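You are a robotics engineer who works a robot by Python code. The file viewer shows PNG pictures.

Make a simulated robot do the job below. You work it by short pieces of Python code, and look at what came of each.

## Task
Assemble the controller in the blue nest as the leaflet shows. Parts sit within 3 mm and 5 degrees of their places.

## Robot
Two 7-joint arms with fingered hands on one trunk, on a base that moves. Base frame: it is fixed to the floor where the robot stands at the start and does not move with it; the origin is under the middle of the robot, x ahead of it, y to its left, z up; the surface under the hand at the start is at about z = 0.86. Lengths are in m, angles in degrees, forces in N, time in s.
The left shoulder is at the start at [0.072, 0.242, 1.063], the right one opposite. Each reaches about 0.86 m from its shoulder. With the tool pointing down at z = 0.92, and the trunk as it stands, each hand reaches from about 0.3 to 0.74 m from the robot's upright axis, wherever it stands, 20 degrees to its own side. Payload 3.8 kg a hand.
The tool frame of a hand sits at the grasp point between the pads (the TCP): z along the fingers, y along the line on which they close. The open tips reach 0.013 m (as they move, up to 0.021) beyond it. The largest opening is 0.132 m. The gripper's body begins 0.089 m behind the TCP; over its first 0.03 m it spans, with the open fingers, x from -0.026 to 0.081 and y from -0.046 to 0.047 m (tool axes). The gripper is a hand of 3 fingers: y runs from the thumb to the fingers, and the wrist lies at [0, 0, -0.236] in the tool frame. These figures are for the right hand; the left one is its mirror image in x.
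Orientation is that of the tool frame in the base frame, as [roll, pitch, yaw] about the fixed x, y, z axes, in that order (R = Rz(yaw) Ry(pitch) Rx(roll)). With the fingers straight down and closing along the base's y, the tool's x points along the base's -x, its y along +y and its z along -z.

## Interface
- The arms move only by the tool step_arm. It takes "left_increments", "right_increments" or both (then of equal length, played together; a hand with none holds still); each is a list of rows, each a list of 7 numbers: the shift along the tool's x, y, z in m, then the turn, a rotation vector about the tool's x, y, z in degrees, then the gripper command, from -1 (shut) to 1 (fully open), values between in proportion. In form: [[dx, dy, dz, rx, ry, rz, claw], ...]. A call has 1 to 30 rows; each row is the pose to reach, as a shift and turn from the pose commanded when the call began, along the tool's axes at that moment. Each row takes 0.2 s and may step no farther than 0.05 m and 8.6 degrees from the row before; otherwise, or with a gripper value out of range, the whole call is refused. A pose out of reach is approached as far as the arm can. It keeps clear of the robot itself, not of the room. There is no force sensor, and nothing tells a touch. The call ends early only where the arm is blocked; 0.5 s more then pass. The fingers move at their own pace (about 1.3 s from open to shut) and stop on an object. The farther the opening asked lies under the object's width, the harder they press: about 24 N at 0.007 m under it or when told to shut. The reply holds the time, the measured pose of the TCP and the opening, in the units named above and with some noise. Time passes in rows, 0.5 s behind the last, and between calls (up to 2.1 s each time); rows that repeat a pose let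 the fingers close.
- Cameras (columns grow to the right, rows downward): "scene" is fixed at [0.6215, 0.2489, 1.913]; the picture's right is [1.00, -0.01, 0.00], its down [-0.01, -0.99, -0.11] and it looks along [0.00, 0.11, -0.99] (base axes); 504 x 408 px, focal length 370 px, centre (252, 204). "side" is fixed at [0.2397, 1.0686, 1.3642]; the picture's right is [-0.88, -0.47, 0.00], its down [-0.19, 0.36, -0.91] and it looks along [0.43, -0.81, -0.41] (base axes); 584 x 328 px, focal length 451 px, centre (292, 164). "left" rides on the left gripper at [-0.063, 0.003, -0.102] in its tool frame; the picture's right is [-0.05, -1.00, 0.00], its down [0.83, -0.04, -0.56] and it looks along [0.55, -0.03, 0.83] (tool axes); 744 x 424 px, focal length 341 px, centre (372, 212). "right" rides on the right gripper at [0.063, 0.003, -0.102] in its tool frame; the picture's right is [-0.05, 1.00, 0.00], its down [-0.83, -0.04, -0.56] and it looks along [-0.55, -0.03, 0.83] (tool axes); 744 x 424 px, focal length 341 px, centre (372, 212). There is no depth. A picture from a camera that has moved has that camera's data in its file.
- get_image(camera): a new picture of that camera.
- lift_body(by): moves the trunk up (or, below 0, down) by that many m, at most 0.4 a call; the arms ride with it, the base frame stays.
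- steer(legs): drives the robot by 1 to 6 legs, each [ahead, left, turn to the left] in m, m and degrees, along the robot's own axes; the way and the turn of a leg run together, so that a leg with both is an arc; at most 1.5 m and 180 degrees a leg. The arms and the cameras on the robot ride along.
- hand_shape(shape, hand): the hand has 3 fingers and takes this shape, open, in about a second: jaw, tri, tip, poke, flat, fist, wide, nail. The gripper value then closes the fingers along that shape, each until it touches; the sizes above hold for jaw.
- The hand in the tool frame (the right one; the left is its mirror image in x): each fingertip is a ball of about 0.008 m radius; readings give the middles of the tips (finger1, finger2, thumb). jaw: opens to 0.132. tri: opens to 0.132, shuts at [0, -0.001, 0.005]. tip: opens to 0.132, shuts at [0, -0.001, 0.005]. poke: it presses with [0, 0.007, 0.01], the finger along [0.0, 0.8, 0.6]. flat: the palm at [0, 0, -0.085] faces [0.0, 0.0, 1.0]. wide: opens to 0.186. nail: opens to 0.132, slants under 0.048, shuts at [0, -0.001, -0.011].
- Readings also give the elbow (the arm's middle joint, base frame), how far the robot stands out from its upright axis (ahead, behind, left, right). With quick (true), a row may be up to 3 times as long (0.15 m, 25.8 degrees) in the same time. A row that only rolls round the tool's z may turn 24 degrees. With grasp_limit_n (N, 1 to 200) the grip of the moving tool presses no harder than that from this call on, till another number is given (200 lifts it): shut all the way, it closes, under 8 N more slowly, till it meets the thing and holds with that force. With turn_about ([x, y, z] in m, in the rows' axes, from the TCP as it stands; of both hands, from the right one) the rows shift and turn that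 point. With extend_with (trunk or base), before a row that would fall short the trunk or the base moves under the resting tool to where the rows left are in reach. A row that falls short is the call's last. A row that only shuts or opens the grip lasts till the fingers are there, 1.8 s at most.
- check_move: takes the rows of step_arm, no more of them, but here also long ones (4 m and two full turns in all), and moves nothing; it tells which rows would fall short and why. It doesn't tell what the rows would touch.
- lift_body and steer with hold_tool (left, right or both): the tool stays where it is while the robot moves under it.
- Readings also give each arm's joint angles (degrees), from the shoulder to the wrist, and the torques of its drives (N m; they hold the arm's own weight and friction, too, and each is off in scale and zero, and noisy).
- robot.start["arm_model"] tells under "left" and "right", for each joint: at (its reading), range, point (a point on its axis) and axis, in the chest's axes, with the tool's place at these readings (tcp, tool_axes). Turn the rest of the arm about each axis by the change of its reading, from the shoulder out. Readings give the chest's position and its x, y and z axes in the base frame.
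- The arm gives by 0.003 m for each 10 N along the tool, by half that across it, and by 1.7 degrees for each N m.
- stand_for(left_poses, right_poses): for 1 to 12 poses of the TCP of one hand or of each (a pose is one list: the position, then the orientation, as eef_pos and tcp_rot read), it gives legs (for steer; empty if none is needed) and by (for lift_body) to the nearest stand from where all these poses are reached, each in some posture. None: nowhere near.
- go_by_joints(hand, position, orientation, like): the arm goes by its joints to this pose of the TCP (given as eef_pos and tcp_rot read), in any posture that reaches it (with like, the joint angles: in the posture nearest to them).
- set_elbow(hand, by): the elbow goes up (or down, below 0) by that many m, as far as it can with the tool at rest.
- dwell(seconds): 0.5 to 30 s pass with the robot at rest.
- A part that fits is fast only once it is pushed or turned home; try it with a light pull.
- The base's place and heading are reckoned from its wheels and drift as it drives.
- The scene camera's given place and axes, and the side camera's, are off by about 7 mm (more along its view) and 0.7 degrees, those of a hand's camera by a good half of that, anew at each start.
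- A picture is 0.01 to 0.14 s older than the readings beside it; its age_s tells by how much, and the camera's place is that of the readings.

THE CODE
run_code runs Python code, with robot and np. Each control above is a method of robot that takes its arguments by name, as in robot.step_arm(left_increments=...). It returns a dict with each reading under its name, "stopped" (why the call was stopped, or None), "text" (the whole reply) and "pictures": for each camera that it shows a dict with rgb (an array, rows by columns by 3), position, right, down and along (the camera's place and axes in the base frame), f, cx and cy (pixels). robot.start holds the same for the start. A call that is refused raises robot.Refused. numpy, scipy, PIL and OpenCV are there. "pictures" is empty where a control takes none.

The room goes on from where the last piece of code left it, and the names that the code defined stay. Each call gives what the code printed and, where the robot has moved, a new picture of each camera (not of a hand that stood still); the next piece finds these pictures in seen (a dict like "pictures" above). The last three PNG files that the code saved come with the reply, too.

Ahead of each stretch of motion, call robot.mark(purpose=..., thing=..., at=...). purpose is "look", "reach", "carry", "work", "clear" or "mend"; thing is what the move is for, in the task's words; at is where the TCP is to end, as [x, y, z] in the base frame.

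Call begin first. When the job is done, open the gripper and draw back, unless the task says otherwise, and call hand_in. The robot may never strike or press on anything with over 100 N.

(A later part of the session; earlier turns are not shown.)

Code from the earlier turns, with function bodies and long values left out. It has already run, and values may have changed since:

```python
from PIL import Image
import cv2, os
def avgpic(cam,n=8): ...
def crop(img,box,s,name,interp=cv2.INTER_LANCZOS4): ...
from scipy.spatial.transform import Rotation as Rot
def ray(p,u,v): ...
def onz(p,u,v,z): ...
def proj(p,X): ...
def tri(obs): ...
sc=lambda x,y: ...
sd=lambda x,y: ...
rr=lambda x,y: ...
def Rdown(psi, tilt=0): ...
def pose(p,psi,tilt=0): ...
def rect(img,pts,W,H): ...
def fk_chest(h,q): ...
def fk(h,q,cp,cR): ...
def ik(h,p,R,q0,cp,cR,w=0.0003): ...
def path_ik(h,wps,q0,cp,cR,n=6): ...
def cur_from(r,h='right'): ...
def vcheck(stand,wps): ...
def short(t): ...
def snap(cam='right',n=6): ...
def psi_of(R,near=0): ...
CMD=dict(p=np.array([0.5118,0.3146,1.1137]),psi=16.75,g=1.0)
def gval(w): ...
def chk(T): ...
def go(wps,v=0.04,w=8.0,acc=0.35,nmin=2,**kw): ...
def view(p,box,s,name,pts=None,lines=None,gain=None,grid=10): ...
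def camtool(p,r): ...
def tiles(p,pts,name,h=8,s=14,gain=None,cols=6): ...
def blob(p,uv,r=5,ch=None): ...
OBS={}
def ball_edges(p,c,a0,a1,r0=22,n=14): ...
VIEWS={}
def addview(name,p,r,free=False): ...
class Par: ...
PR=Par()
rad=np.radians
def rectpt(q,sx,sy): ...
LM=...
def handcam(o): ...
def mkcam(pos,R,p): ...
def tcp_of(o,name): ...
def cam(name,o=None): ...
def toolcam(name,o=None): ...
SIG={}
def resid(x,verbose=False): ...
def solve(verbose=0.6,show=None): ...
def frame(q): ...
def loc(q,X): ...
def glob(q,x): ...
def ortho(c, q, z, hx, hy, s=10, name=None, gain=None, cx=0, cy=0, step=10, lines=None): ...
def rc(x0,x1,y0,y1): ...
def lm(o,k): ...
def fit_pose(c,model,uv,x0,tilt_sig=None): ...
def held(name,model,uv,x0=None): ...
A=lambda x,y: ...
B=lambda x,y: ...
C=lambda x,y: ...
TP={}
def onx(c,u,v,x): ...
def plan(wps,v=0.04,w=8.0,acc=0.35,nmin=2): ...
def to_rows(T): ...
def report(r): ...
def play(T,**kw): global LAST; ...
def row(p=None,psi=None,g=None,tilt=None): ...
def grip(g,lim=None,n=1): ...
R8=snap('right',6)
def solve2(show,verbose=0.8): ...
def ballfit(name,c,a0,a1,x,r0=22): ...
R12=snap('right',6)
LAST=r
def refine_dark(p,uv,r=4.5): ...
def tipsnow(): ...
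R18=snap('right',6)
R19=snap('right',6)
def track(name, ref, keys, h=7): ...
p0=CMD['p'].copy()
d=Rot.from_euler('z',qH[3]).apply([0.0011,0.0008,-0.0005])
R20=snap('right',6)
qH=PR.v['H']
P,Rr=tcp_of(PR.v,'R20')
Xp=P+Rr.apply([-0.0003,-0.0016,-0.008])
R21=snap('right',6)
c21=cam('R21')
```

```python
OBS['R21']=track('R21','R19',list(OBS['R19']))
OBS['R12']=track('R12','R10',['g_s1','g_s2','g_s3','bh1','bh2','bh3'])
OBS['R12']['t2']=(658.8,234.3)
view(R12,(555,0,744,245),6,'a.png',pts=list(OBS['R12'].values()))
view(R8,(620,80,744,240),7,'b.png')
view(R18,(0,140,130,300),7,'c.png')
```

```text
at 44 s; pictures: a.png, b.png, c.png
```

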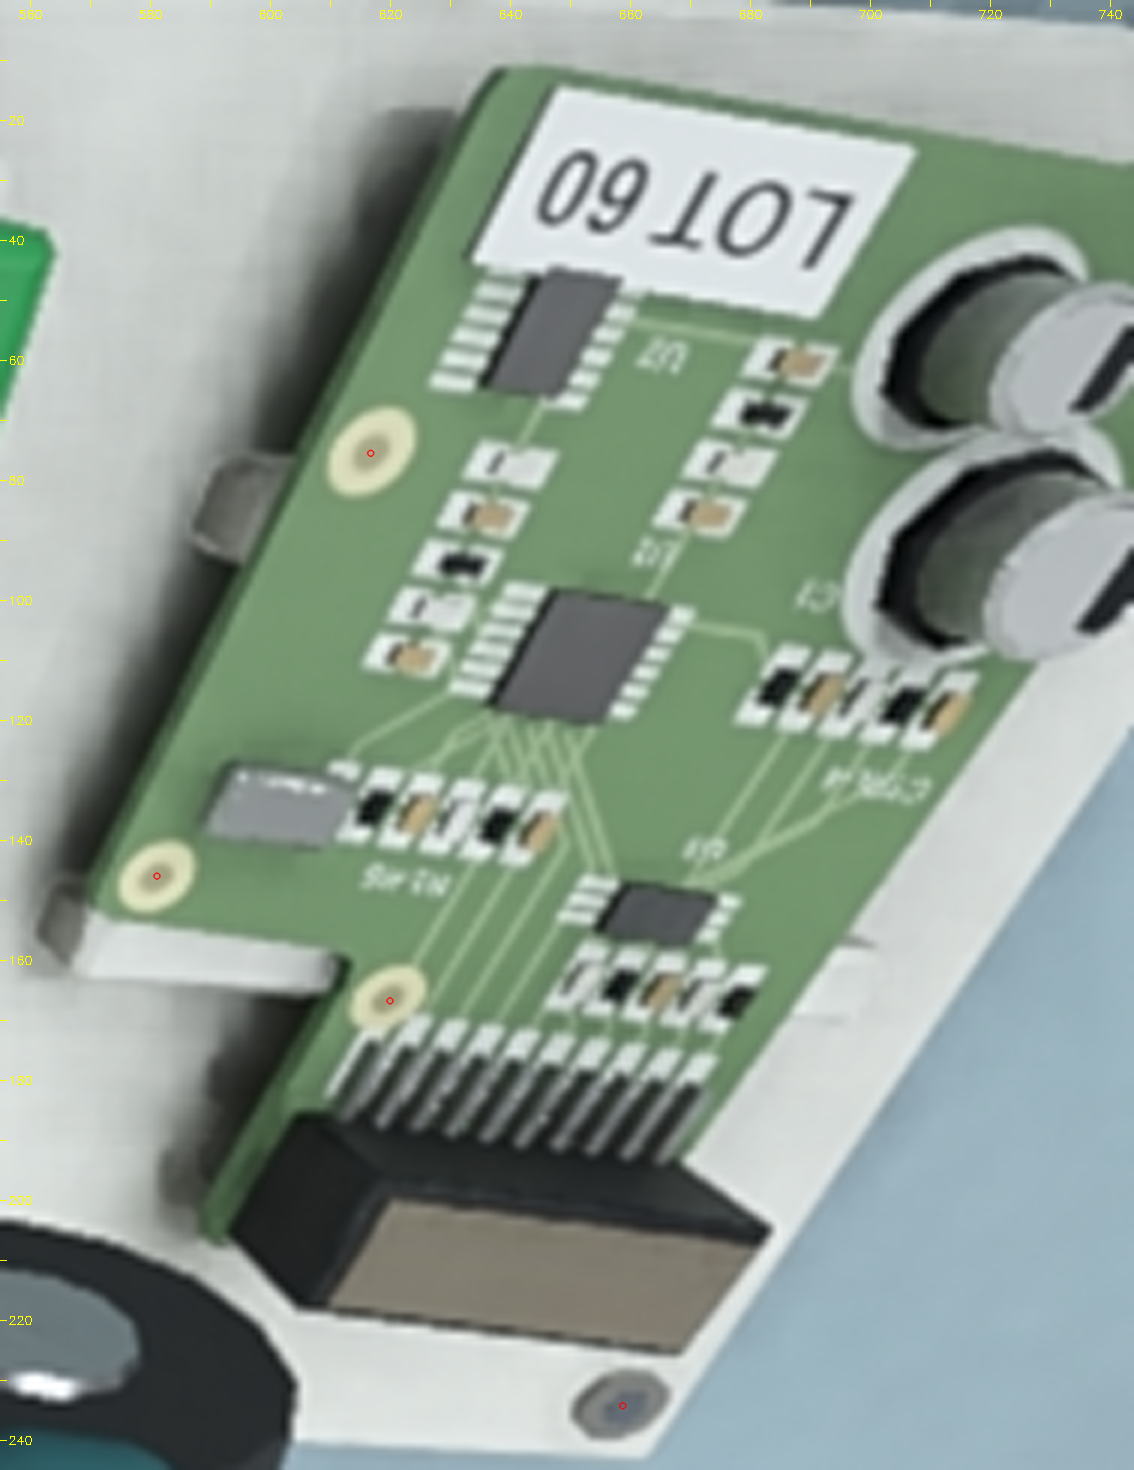

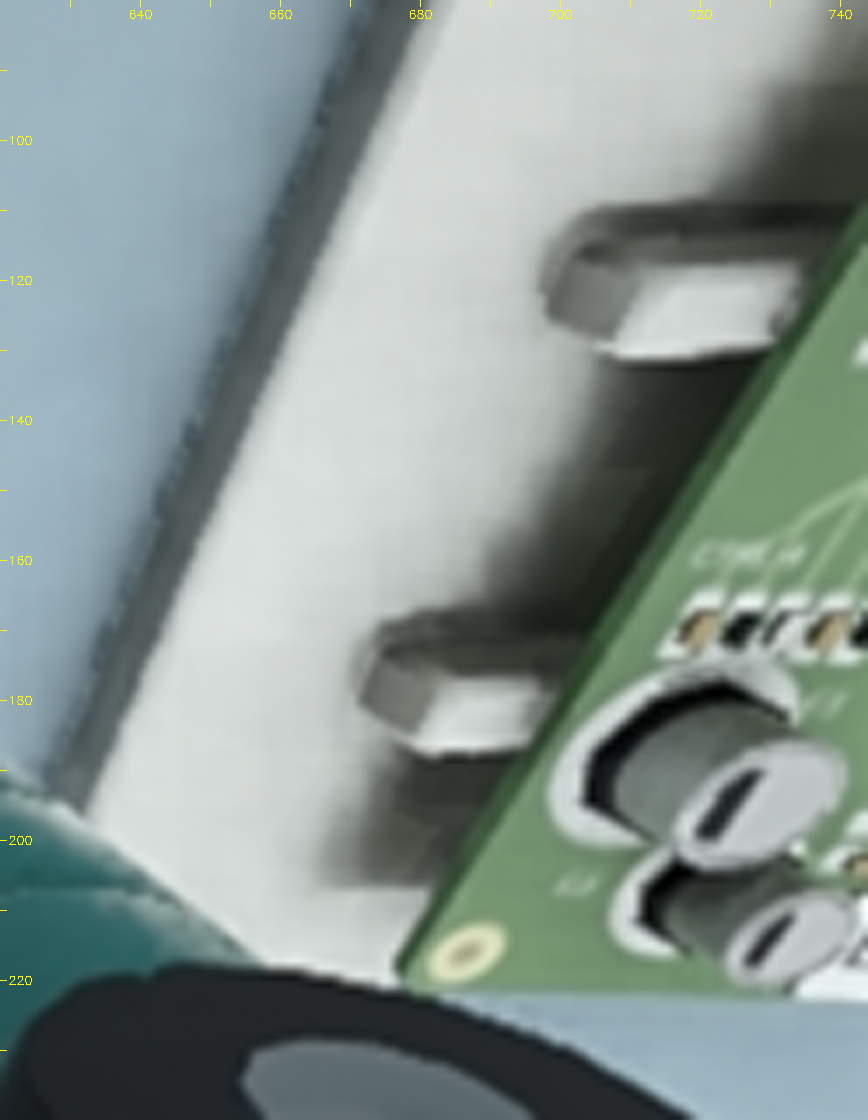

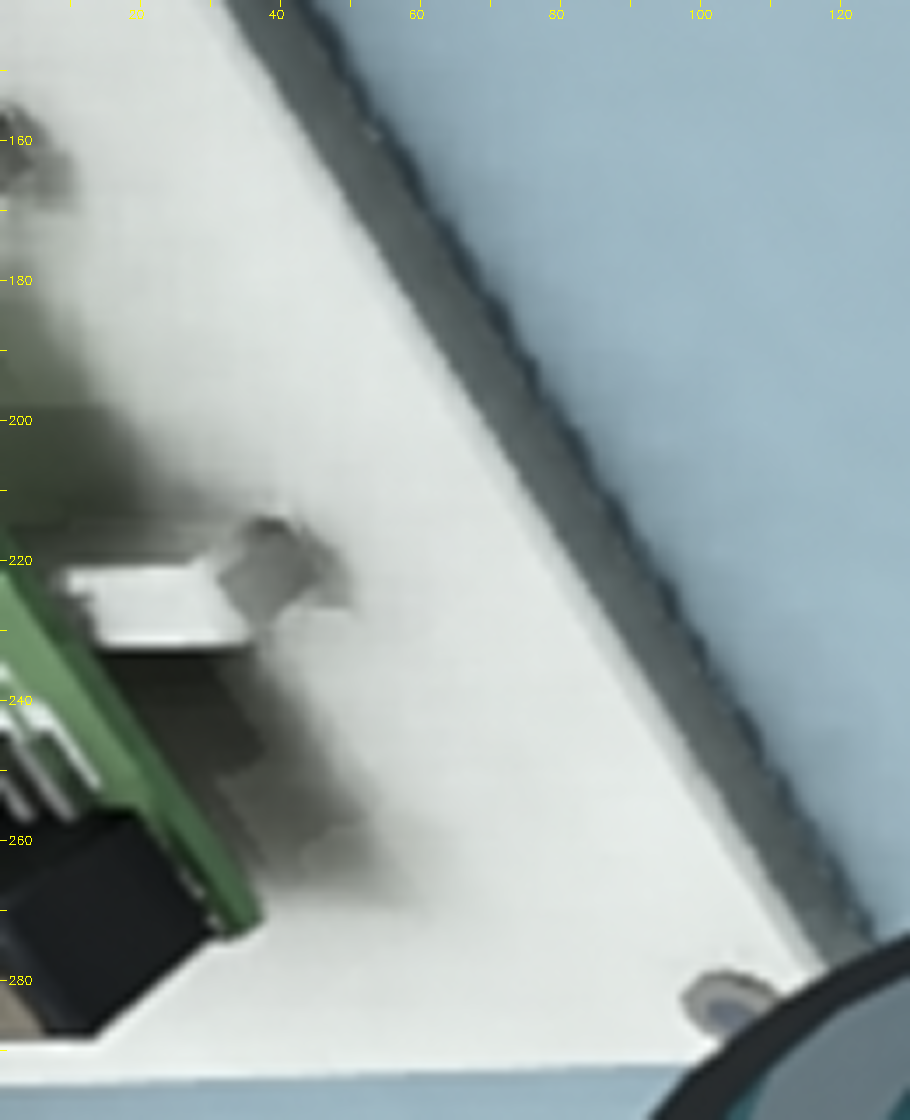

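```python
OBS['R8']['bh4']=(686.5,216.2); OBS['R1']['bh4']=(323,68.5); OBS['R8']['t2']=refine_dark(R8,(728.5,17),6)
PR.add('bh4',tri([(cam('R1'),*OBS['R1']['bh4']),(cam('R8'),*OBS['R8']['bh4'])])[0])
solve2(['X','H','tray','bh1','bh2','bh3','bh4'],1.0)
c1,c12,c8,c18,cD=cam('R1'),cam('R12'),cam('R8'),cam('R18'),cam('D0')
A=lambda x,y:(c1,250+x/11,35+y/11); B=lambda x,y:(c12,555+x/6,y/6); C=lambda x,y:(cD,305+x/16,165+y/16); E=lambda x,y:(c8,620+x/7,80+y/7)
bp=dict(tanNR=[A(292,968),B(392,1199)],tanNL=[A(601,1078),B(752,1245)],tanFL=[A(577,1166),B(680,1352)],tanFR=[A(270,1062),B(326,1308)],
  conNL=[A(607,1072),B(773,1231)],conFR=[A(259,1066),B(298,1309)],conbNR=[A(305,928),B(301,1112)],
  cap1=[A(678,572),E(762,805)],cap2=[A(618,405),E(790,935),B(1085,360)])
for k,o in bp.items():
    X,e=tri(o); TP[k]=X; print(k,X,e)
zb=np.mean([PR.v[k][2] for k in ('bh1','bh2','bh3','bh4')])
qb=np.array([0.5500,0.2380,zb,rad(-7.5)])
a=ortho(c12,qb,zb,50,40,10,None); b=ortho(c1,qb,zb,50,40,10,None)
Image.fromarray(np.hstack([a,b])).save('a.png')
```

```text
R8 HFR [ 1.16 -0.12]
cost 268.31462621594244 440
X [ 2.45 -3.05 -1.46  5.97 -3.12 -0.14] +- [0.19 0.19 0.42 0.88 0.95 1.  ]
tray [560.4  186.35 868.64 -56.78  48.04  92.99] +- [0.22 0.21 0.47 1.29 0.13 0.14]
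H [573.5  425.65 885.52 -56.28  42.24  29.91] +- [0.17 0.17 0.46 1.36 0.08 0.06]
bh1 [531.92 216.53 878.34] +- [0.19 0.28 0.55]
bh2 [560.04 212.47 878.51] +- [0.23 0.27 0.55]
bh3 [569.48 232.38 878.63] +- [0.23 0.29 0.54]
bh4 [521.03 265.42 878.09] +- [0.25 0.29 0.56]

tanNR [0.5795 0.2299 0.8897] [array([-0.1,  0.1]), array([ 0.1, -0.4])]
tanNL [0.5836 0.258  0.8889] [array([-0.1,  0.3]), array([ 0.2, -0.7])]
tanFL [0.5926 0.2569 0.8892] [array([-0.2,  0.5]), array([ 0.4, -1.1])]
tanFR [0.5887 0.2287 0.8898] [array([-0.1,  0.2]), array([ 0.1, -0.4])]
conNL [0.5825 0.2585 0.8893] [array([-0.,  0.]), array([ 0. , -0.1])]
conFR [0.5897 0.2276 0.8888] [array([-0. ,  0.1]), array([ 0. , -0.1])]
conbNR [0.5788 0.2288 0.8795] [array([ 0.2, -0.5]), array([-0.3,  1.1])]
cap1 [0.5381 0.2583 0.8861] [array([ 0., -0.]), array([ 0.1, -0. ])]
cap2 [0.5258 0.2511 0.8855] [array([-0.3, -0.3]), array([-1. ,  0.4]), array([-0.4,  1.5])]
at 44 s; pictures: a.png
```

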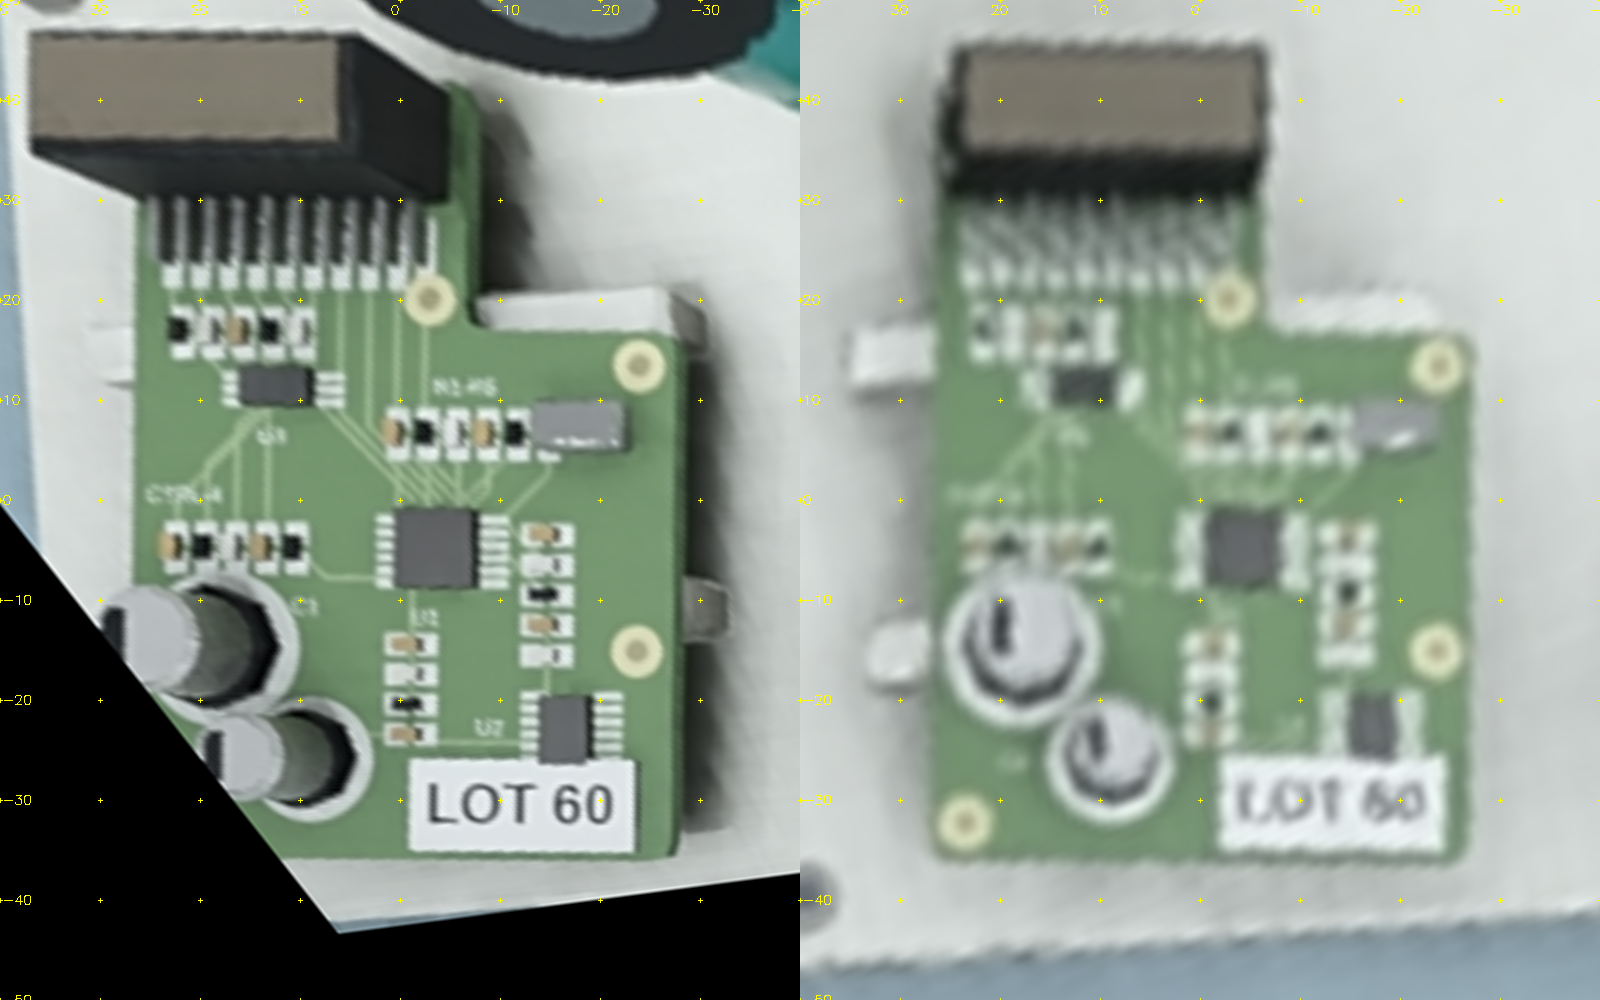

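```python
p0=CMD['p'].copy()
r=go([(p0+[0,-0.002,0.02],None,None),(p0+[0.002,-0.015,0.045],CMD['psi']-4,None)],v=0.02,acc=0.4)
r=robot.hand_shape(shape="jaw",hand="right"); LAST=r; CMD['g']=1.0; report(r)
R22=snap('right',4); addview('R22',R22,LAST)
con=np.mean([TP[k] for k in ('tanNR','tanNL','tanFL','tanFR')],0)
tgt=np.array([con[0],con[1],0.912])
robot.mark(purpose="reach",thing="circuit board",at=[float(con[0]),float(con[1]),0.8905])
r=go([(tgt+[0,0.02,0.016],-88,gval(0.026)),(tgt,-98,gval(0.026))],v=0.03,w=8.4,acc=0.4,grasp_limit_n=200)
R23=snap('right',6); addview('R23',R23,LAST); c23=cam('R23')
view(R23,(130,60,500,300),4,'a.png',pts=[proj(c23,lm(PR.v,k)) for k in ('bh1','bh2','bh3','bh4','t1','t2')]+[proj(c23,TP[k]) for k in ('tanNR','tanNL','tanFL','tanFR')])
```

```text
5 rows
t 44.9 stopped None pos [0.5655 0.412  0.9277] err mm [-1.2 -1.   2.5] psi -6.94 tilt 0.0 rot err [ 0.11  0.09 -0.06] gap 0.024
   q [133.9, 31.7, -84.8, 89.2, 108.8, -84.2, 18.4] tau [16.13, 4.02, 5.59, -1.82, 0.08, 0.04, -0.02] tips [[0.0116, 0.0209, -0.0104], [-0.0122, 0.0215, -0.0098], [-0.0001, -0.0225, -0.012]]
t 45.8 stopped None pos [0.5656 0.4122 0.9275] err mm [-1.1 -0.8  2.3] psi -6.94 tilt 0.0 rot err [ 0.11  0.09 -0.06] gap 0.1258
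   q [133.9, 31.7, -84.8, 89.1, 108.8, -84.2, 18.4] tau [15.88, 3.81, 5.52, -1.79, 0.05, 0.12, 0.03] tips [[0.0122, 0.0695, 0.0056], [-0.0116, 0.0707, 0.0064], [0.0, -0.0729, 0.005]]
R22 cam-vs-tcp mm [-0.65  1.14  1.11] [ 0.02 -0.02  0.01]
13 rows
t 48.9 stopped None pos [0.5857 0.2423 0.9124] err mm [-0.4 -1.1  0.4] psi -98.00 tilt 0.0 rot err [ 0.11  0.08 -0.2 ] gap 0.0246
   q [135.7, 61.3, -96.0, 118.3, 109.1, -74.8, 105.8] tau [13.02, 1.49, 5.24, -2.06, 0.03, 0.1, 0.01] tips [[0.0116, 0.0206, 0.0043], [-0.0126, 0.0215, 0.0051], [-0.0005, -0.022, 0.0043]]
R23 cam-vs-tcp mm [0.24 0.36 1.65] [0.16 0.11 0.01]
at 49 s; pictures: scene, right, side, a.png
```

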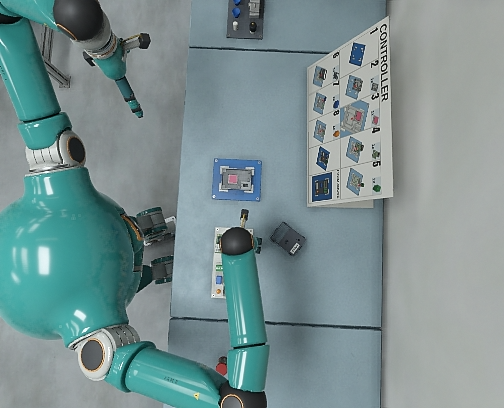

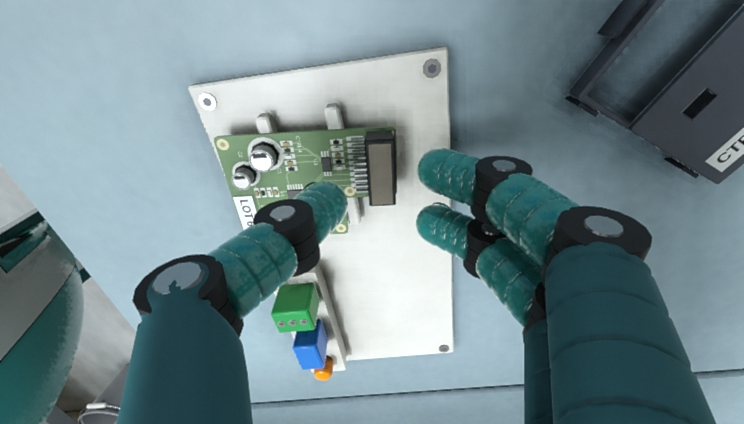

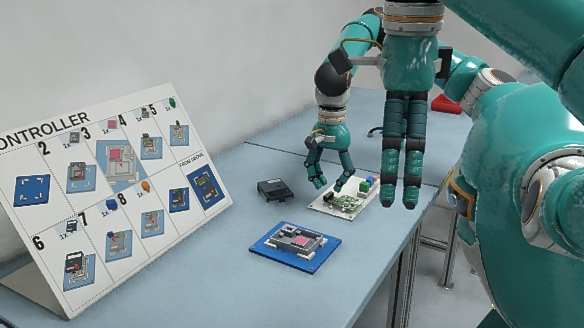

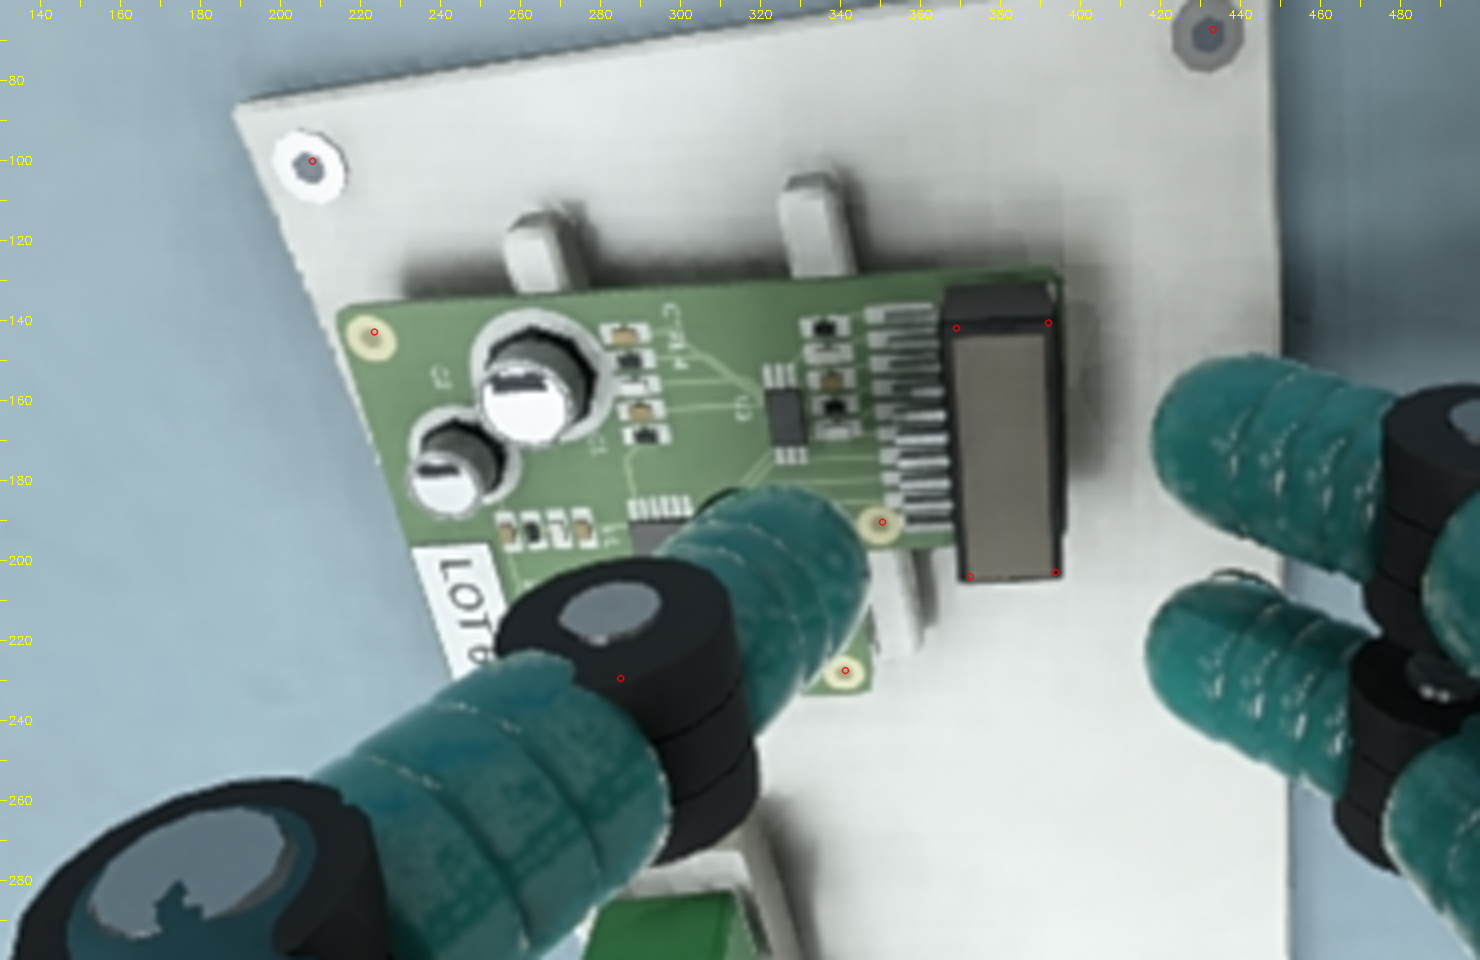

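```python
OBS['R23']={'t1':(207.3,101.8),'t2':(431.9,68.6),'t3':(444,348.3),'bh4':(222.7,144.7),'bh3':(349.8,191.3),'bh2':(340.8,228.1),
 'tanNL':(367.7,143.8),'tanFL':(391.6,142.7),'tanFR':(393.3,203.5),'tanNR':(371.6,204.3),'g_s1':(280,323.3),'g_s2':(291.2,322.5),'g_s3':(302.3,321.7)}
for k in ('t3','g_s1','g_s2','g_s3'): OBS['R23'][k]=refine_dark(R23,OBS['R23'][k],2.5)
PR.add('tan',[con[0],con[1],0.8893,rad(-8),0.0046,0.0142])
LM.update(tanNR=('tan',-1,-1),tanNL=('tan',-1,1),tanFL=('tan',1,1),tanFR=('tan',1,-1))
for k in ('tanNR','tanNL','tanFL','tanFR'):
    OBS['R1'][k]=bp[k][0][1:]; OBS['R12'][k]=bp[k][1][1:]; SIG[('R1',k)]=0.6; SIG[('R12',k)]=0.5
tiles(R23,OBS['R23'],'b.png',h=10,s=10)
solve2(['X','tan','tray','bh1','bh2','bh3','bh4','dR23'],0.9)
c23,c12,c1=cam('R23'),cam('R12'),cam('R1')
zb=np.mean([PR.v[k][2] for k in ('bh1','bh2','bh3','bh4')])
v=PR.v['bh2']-PR.v['bh1']; print('yaw holes',np.degrees(np.arctan2(v[1],v[0])),zb)
qb=np.array([0.5527,0.2375,zb,rad(-8.0)])
L=[[(-38.5,27),(38.5,27),(38.5,-6.5),(14.2,-6.5),(14.2,-27),(-38.5,-27),(-38.5,27)]]
a=ortho(c23,qb,zb,45,33,12,None,lines=L); b=ortho(c12,qb,zb,45,33,12,None,lines=L)
Image.fromarray(np.hstack([a,b])).save('a.png')
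P,Rr=tcp_of(PR.v,'R23'); print(P,CMD['p'],'conn in tool',Rr.inv().apply(PR.v['tan'][:3]-P)*1000,psi_of(Rr))
```

```text
R0 pFL [-0.97 -0.41]
R5 n2 [-0.4  -0.91]
R8 HFR [ 1.18 -0.11]
R20 HFL [-0.96  0.09]
R12 tanNL [ 1.12 -0.04]
R23 g_s1 [2.32 0.1 ]
cost 319.4198287842711 476
X [ 2.54 -3.02 -1.51  5.81 -3.24  0.32] +- [0.18 0.18 0.42 0.83 0.91 0.95]
tray [560.28 186.32 868.78 -56.69  48.05  92.99] +- [0.2  0.2  0.46 1.19 0.09 0.13]
bh1 [531.83 216.6  878.24] +- [0.18 0.27 0.53]
bh2 [560.01 212.55 878.39] +- [0.18 0.19 0.47]
bh3 [569.4  232.42 878.62] +- [0.18 0.19 0.47]
bh4 [520.86 265.32 878.26] +- [0.23 0.23 0.52]
tan [ 586.11  243.33  889.56 -140.26    4.71   14.04] +- [0.18 0.19 0.47 3.97 0.06 0.06]
dR23 [ 0.42  0.22 -0.02  1.52  0.52 -1.03] +- [0.21 0.23 0.24 1.54 1.61 1.07]

yaw holes -8.168911812252317 0.8783775411985307
[0.5862 0.2427 0.9132] [0.5861 0.2434 0.912 ] conn in tool [ 0.4987 -0.129  23.647 ] -98.25466455531033
at 49 s; pictures: b.png, a.png
```

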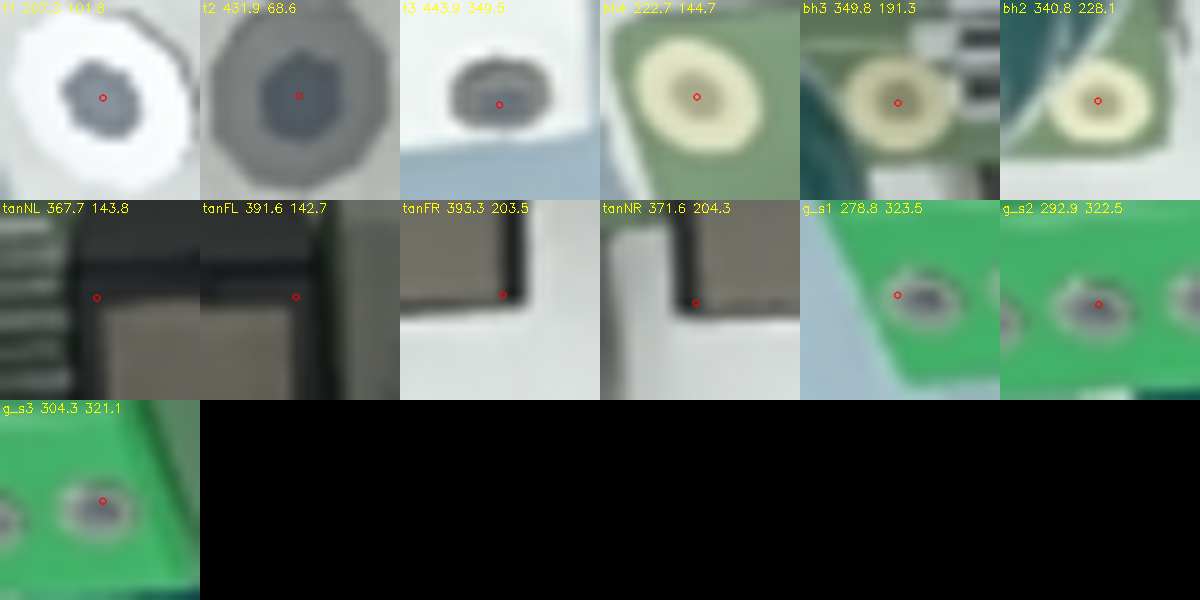

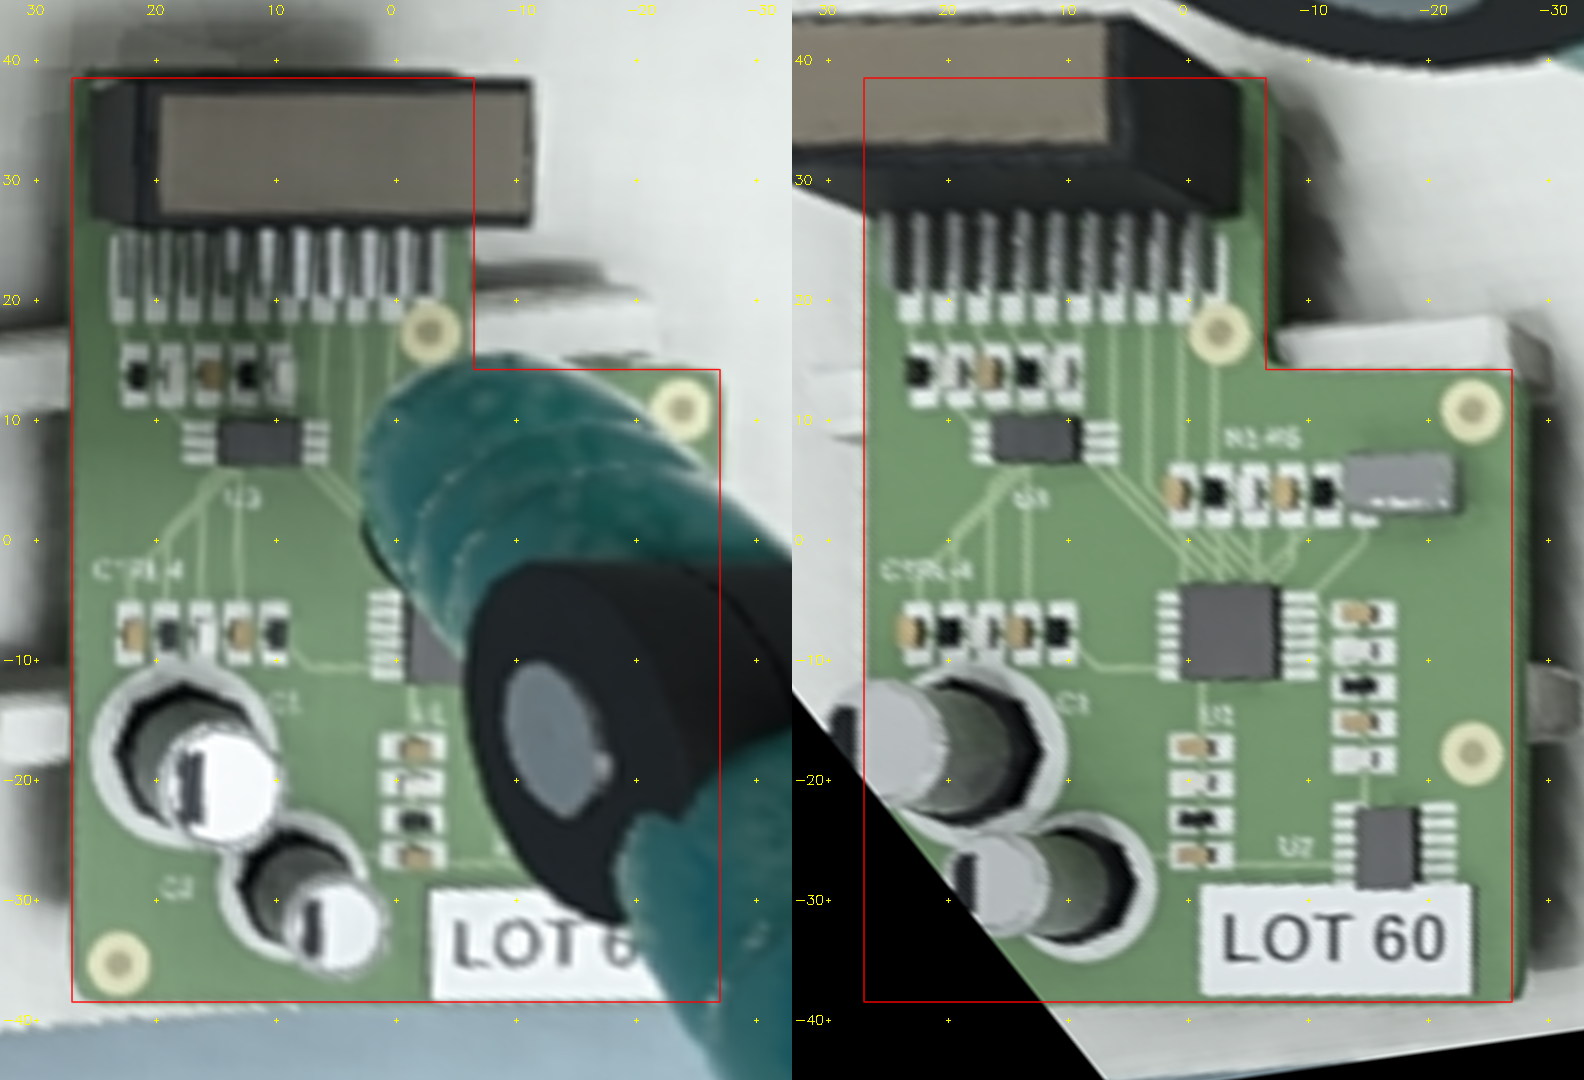

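```python
OBS['R23'].update(g_s1=(281.2,324),g_s2=(292.5,323),g_s3=(304,322.1))
p0=CMD['p'].copy(); p1=p0+[0.0004,0.0004,-0.0228]; g1=gval(0.021)
r=play(np.array([row(p0+(p1-p0)*a,psi=-97.95,g=g1) for a in (0.25,0.6,0.87,1.0)]))
R24=snap('right',6); addview('R24',R24,LAST)
OBS['R24']=track('R24','R23',['t1','t2','t3','bh4','bh2','tanNL','tanFL','tanFR','tanNR','g_s1','g_s2','g_s3'])
solve2(['tan','dR24'],1.0)
P,Rr=tcp_of(PR.v,'R24'); print(P,CMD['p'],'conn in tool',Rr.inv().apply(PR.v['tan'][:3]-P)*1000,psi_of(Rr))
view(R24,(170,100,500,300),4,'a.png',pts=list(OBS['R24'].values()))
```

```text
t 50.1 stopped None pos [0.5863 0.2438 0.89  ] err mm [-0.2  0.   0.8] psi -97.95 tilt 0.0 rot err [ 0.23  0.17 -0.05] gap 0.0213
   q [133.4, 60.4, -97.0, 118.9, 106.1, -72.9, 106.7] tau [12.96, 1.5, 5.01, -1.6, 0.08, 0.14, 0.0] tips [[0.0112, 0.0175, 0.0059], [-0.0115, 0.0186, 0.0056], [0.0005, -0.0198, 0.0046]]
R24 cam-vs-tcp mm [ 0.71 -0.63  1.62] [-0.05 -0.14 -0.14]
lost tanNL 0.73
R8 HFR [ 1.19 -0.12]
R12 tanNL [ 1.09 -0.13]
cost 292.5782698763801 498
tan [ 586.1   243.43  889.42 -141.22    4.72   14.02] +- [0.16 0.17 0.46 3.16 0.04 0.05]
dR24 [-0.01 -0.38  0.24  0.22  0.11 -0.92] +- [0.19 0.21 0.2  1.22 1.46 0.96]

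[0.5866 0.2431 0.8911] [0.5865 0.2438 0.8892] conn in tool [ 0.2425 -0.5727  1.6352] -98.12321171888522
at 50 s; pictures: scene, right, side, a.png
```

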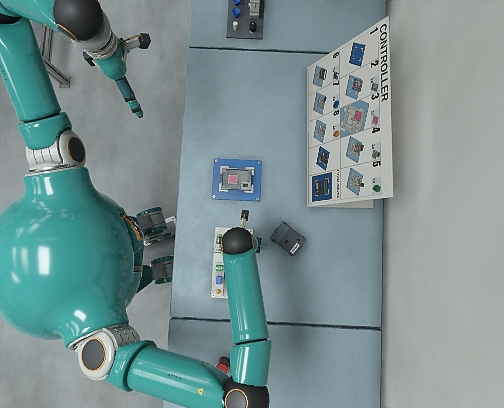

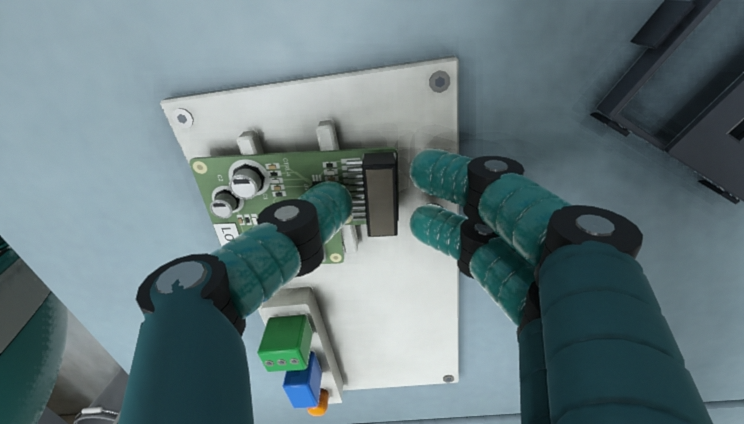

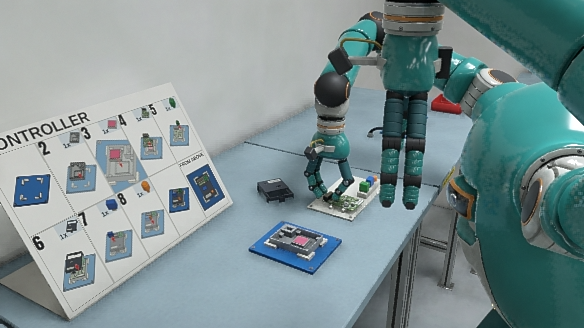

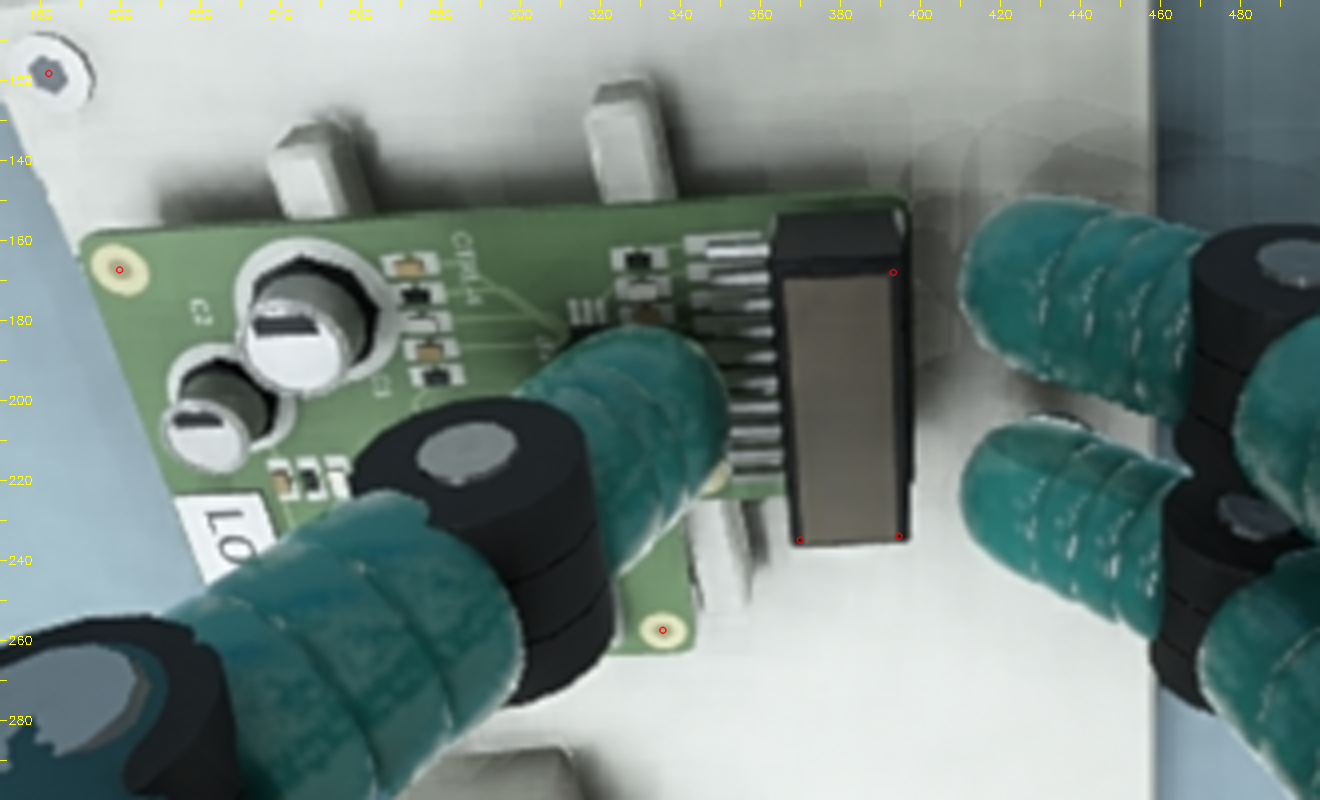

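```python
r=grip(-1,10)
R25=snap('right',6); addview('R25',R25,LAST)
view(R25,(170,100,500,300),4,'a.png',pts=list(OBS['R24'].values()))
D25=snap('side',6); view(D25,(295,165,385,225),14,'b.png')
```

```text
t 51.2 stopped None pos [0.5863 0.2436 0.8898] err mm [-0.2 -0.2  0.6] psi -97.95 tilt 0.0 rot err [ 0.23  0.17 -0.05] gap 0.0107
   q [133.3, 60.4, -97.0, 118.9, 106.1, -72.9, 106.7] tau [13.2, 1.27, 5.09, -1.34, -0.05, 0.15, 0.03] tips [[0.0122, 0.0114, 0.0051], [-0.0119, 0.0109, 0.0053], [-0.0005, -0.0143, 0.0026]]
R25 cam-vs-tcp mm [ 0.7  -0.63  1.63] [-0.06 -0.1  -0.16]
at 51 s; pictures: scene, right, side, a.png, b.png
```

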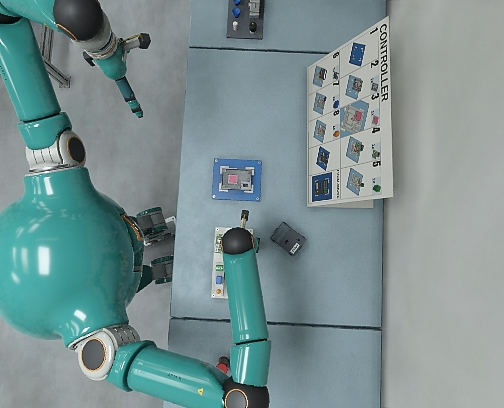

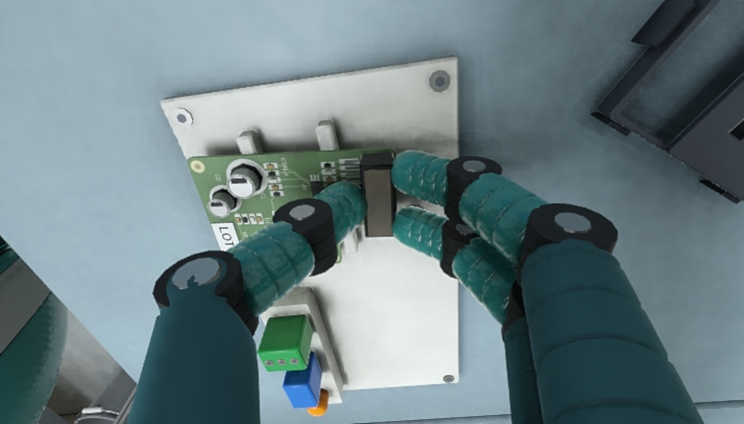

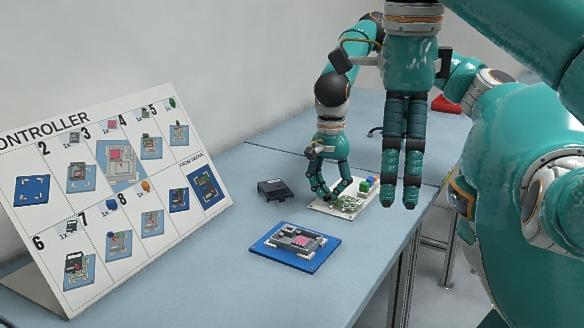

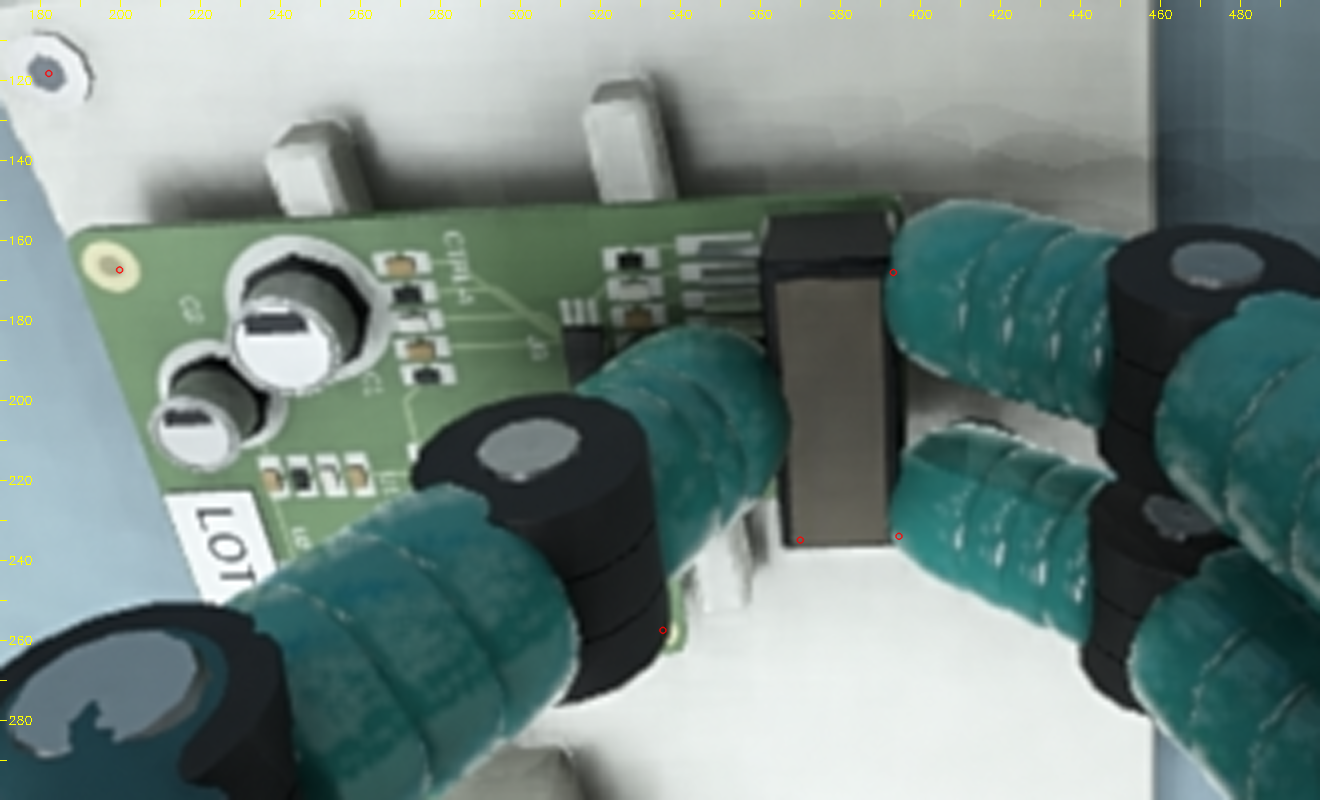

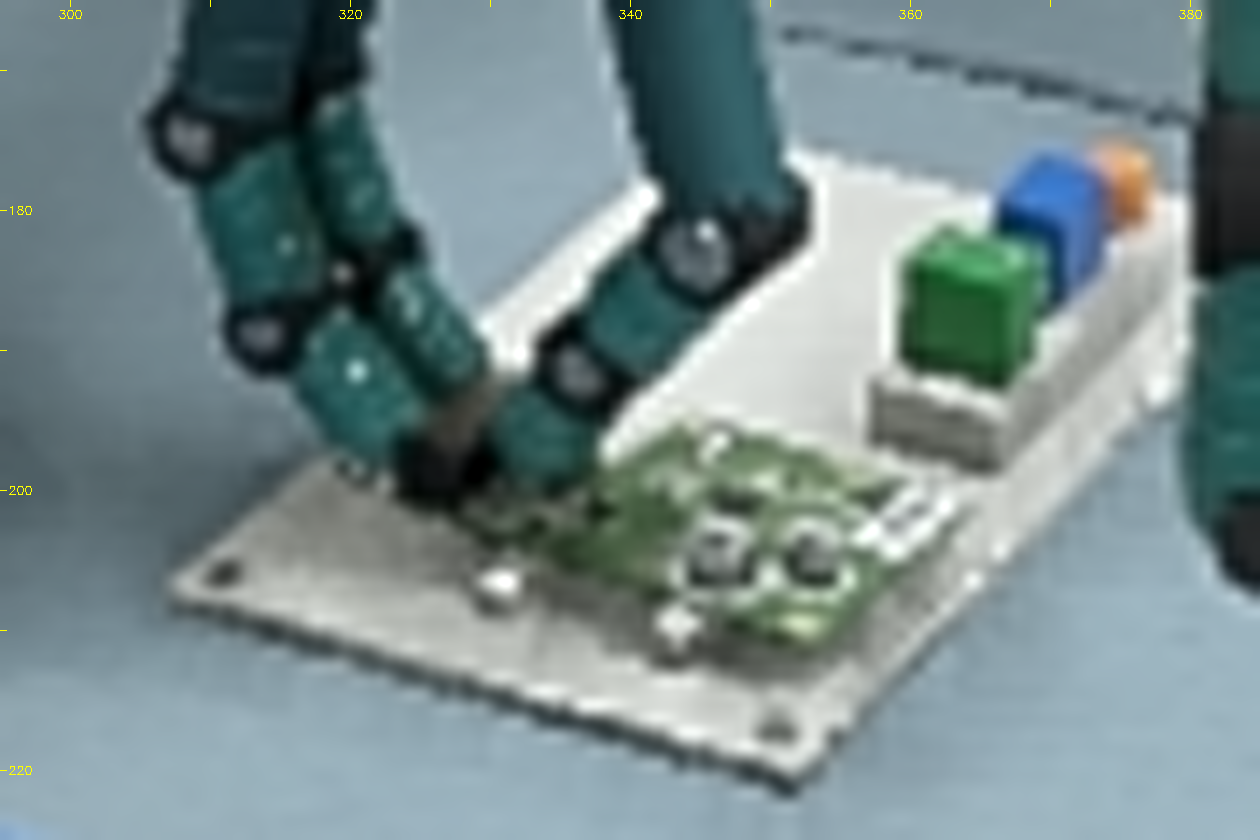

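```python
qH=PR.v['H']
robot.mark(purpose="carry",thing="circuit board",at=[0.6056,0.4345,0.897])
p0=CMD['p'].copy()
r=play(np.array([row(p0+[0,0,dz]) for dz in (0.002,0.007,0.014,0.020)]))
R26=snap('right',6); addview('R26',R26,LAST)
view(R26,(170,100,500,300),4,'a.png',pts=list(OBS['R24'].values()))
D26=snap('side',6); view(D26,(295,155,385,225),14,'b.png')
```

```text
t 52.4 stopped None pos [0.5864 0.2445 0.9097] err mm [-0.1  0.7  0.5] psi -97.95 tilt 0.0 rot err [ 0.23  0.17 -0.05] gap 0.0098
   q [136.2, 60.9, -97.0, 118.2, 109.1, -74.1, 105.5] tau [13.68, 1.29, 5.39, -2.11, 0.08, 0.07, 0.07] tips [[0.0122, 0.0114, 0.0051], [-0.0119, 0.0109, 0.0053], [-0.0005, -0.0143, 0.0026]]
R26 cam-vs-tcp mm [-0.68 -0.09  0.83] [-0.03  0.03 -0.12]
at 52 s; pictures: scene, right, side, a.png, b.png
```

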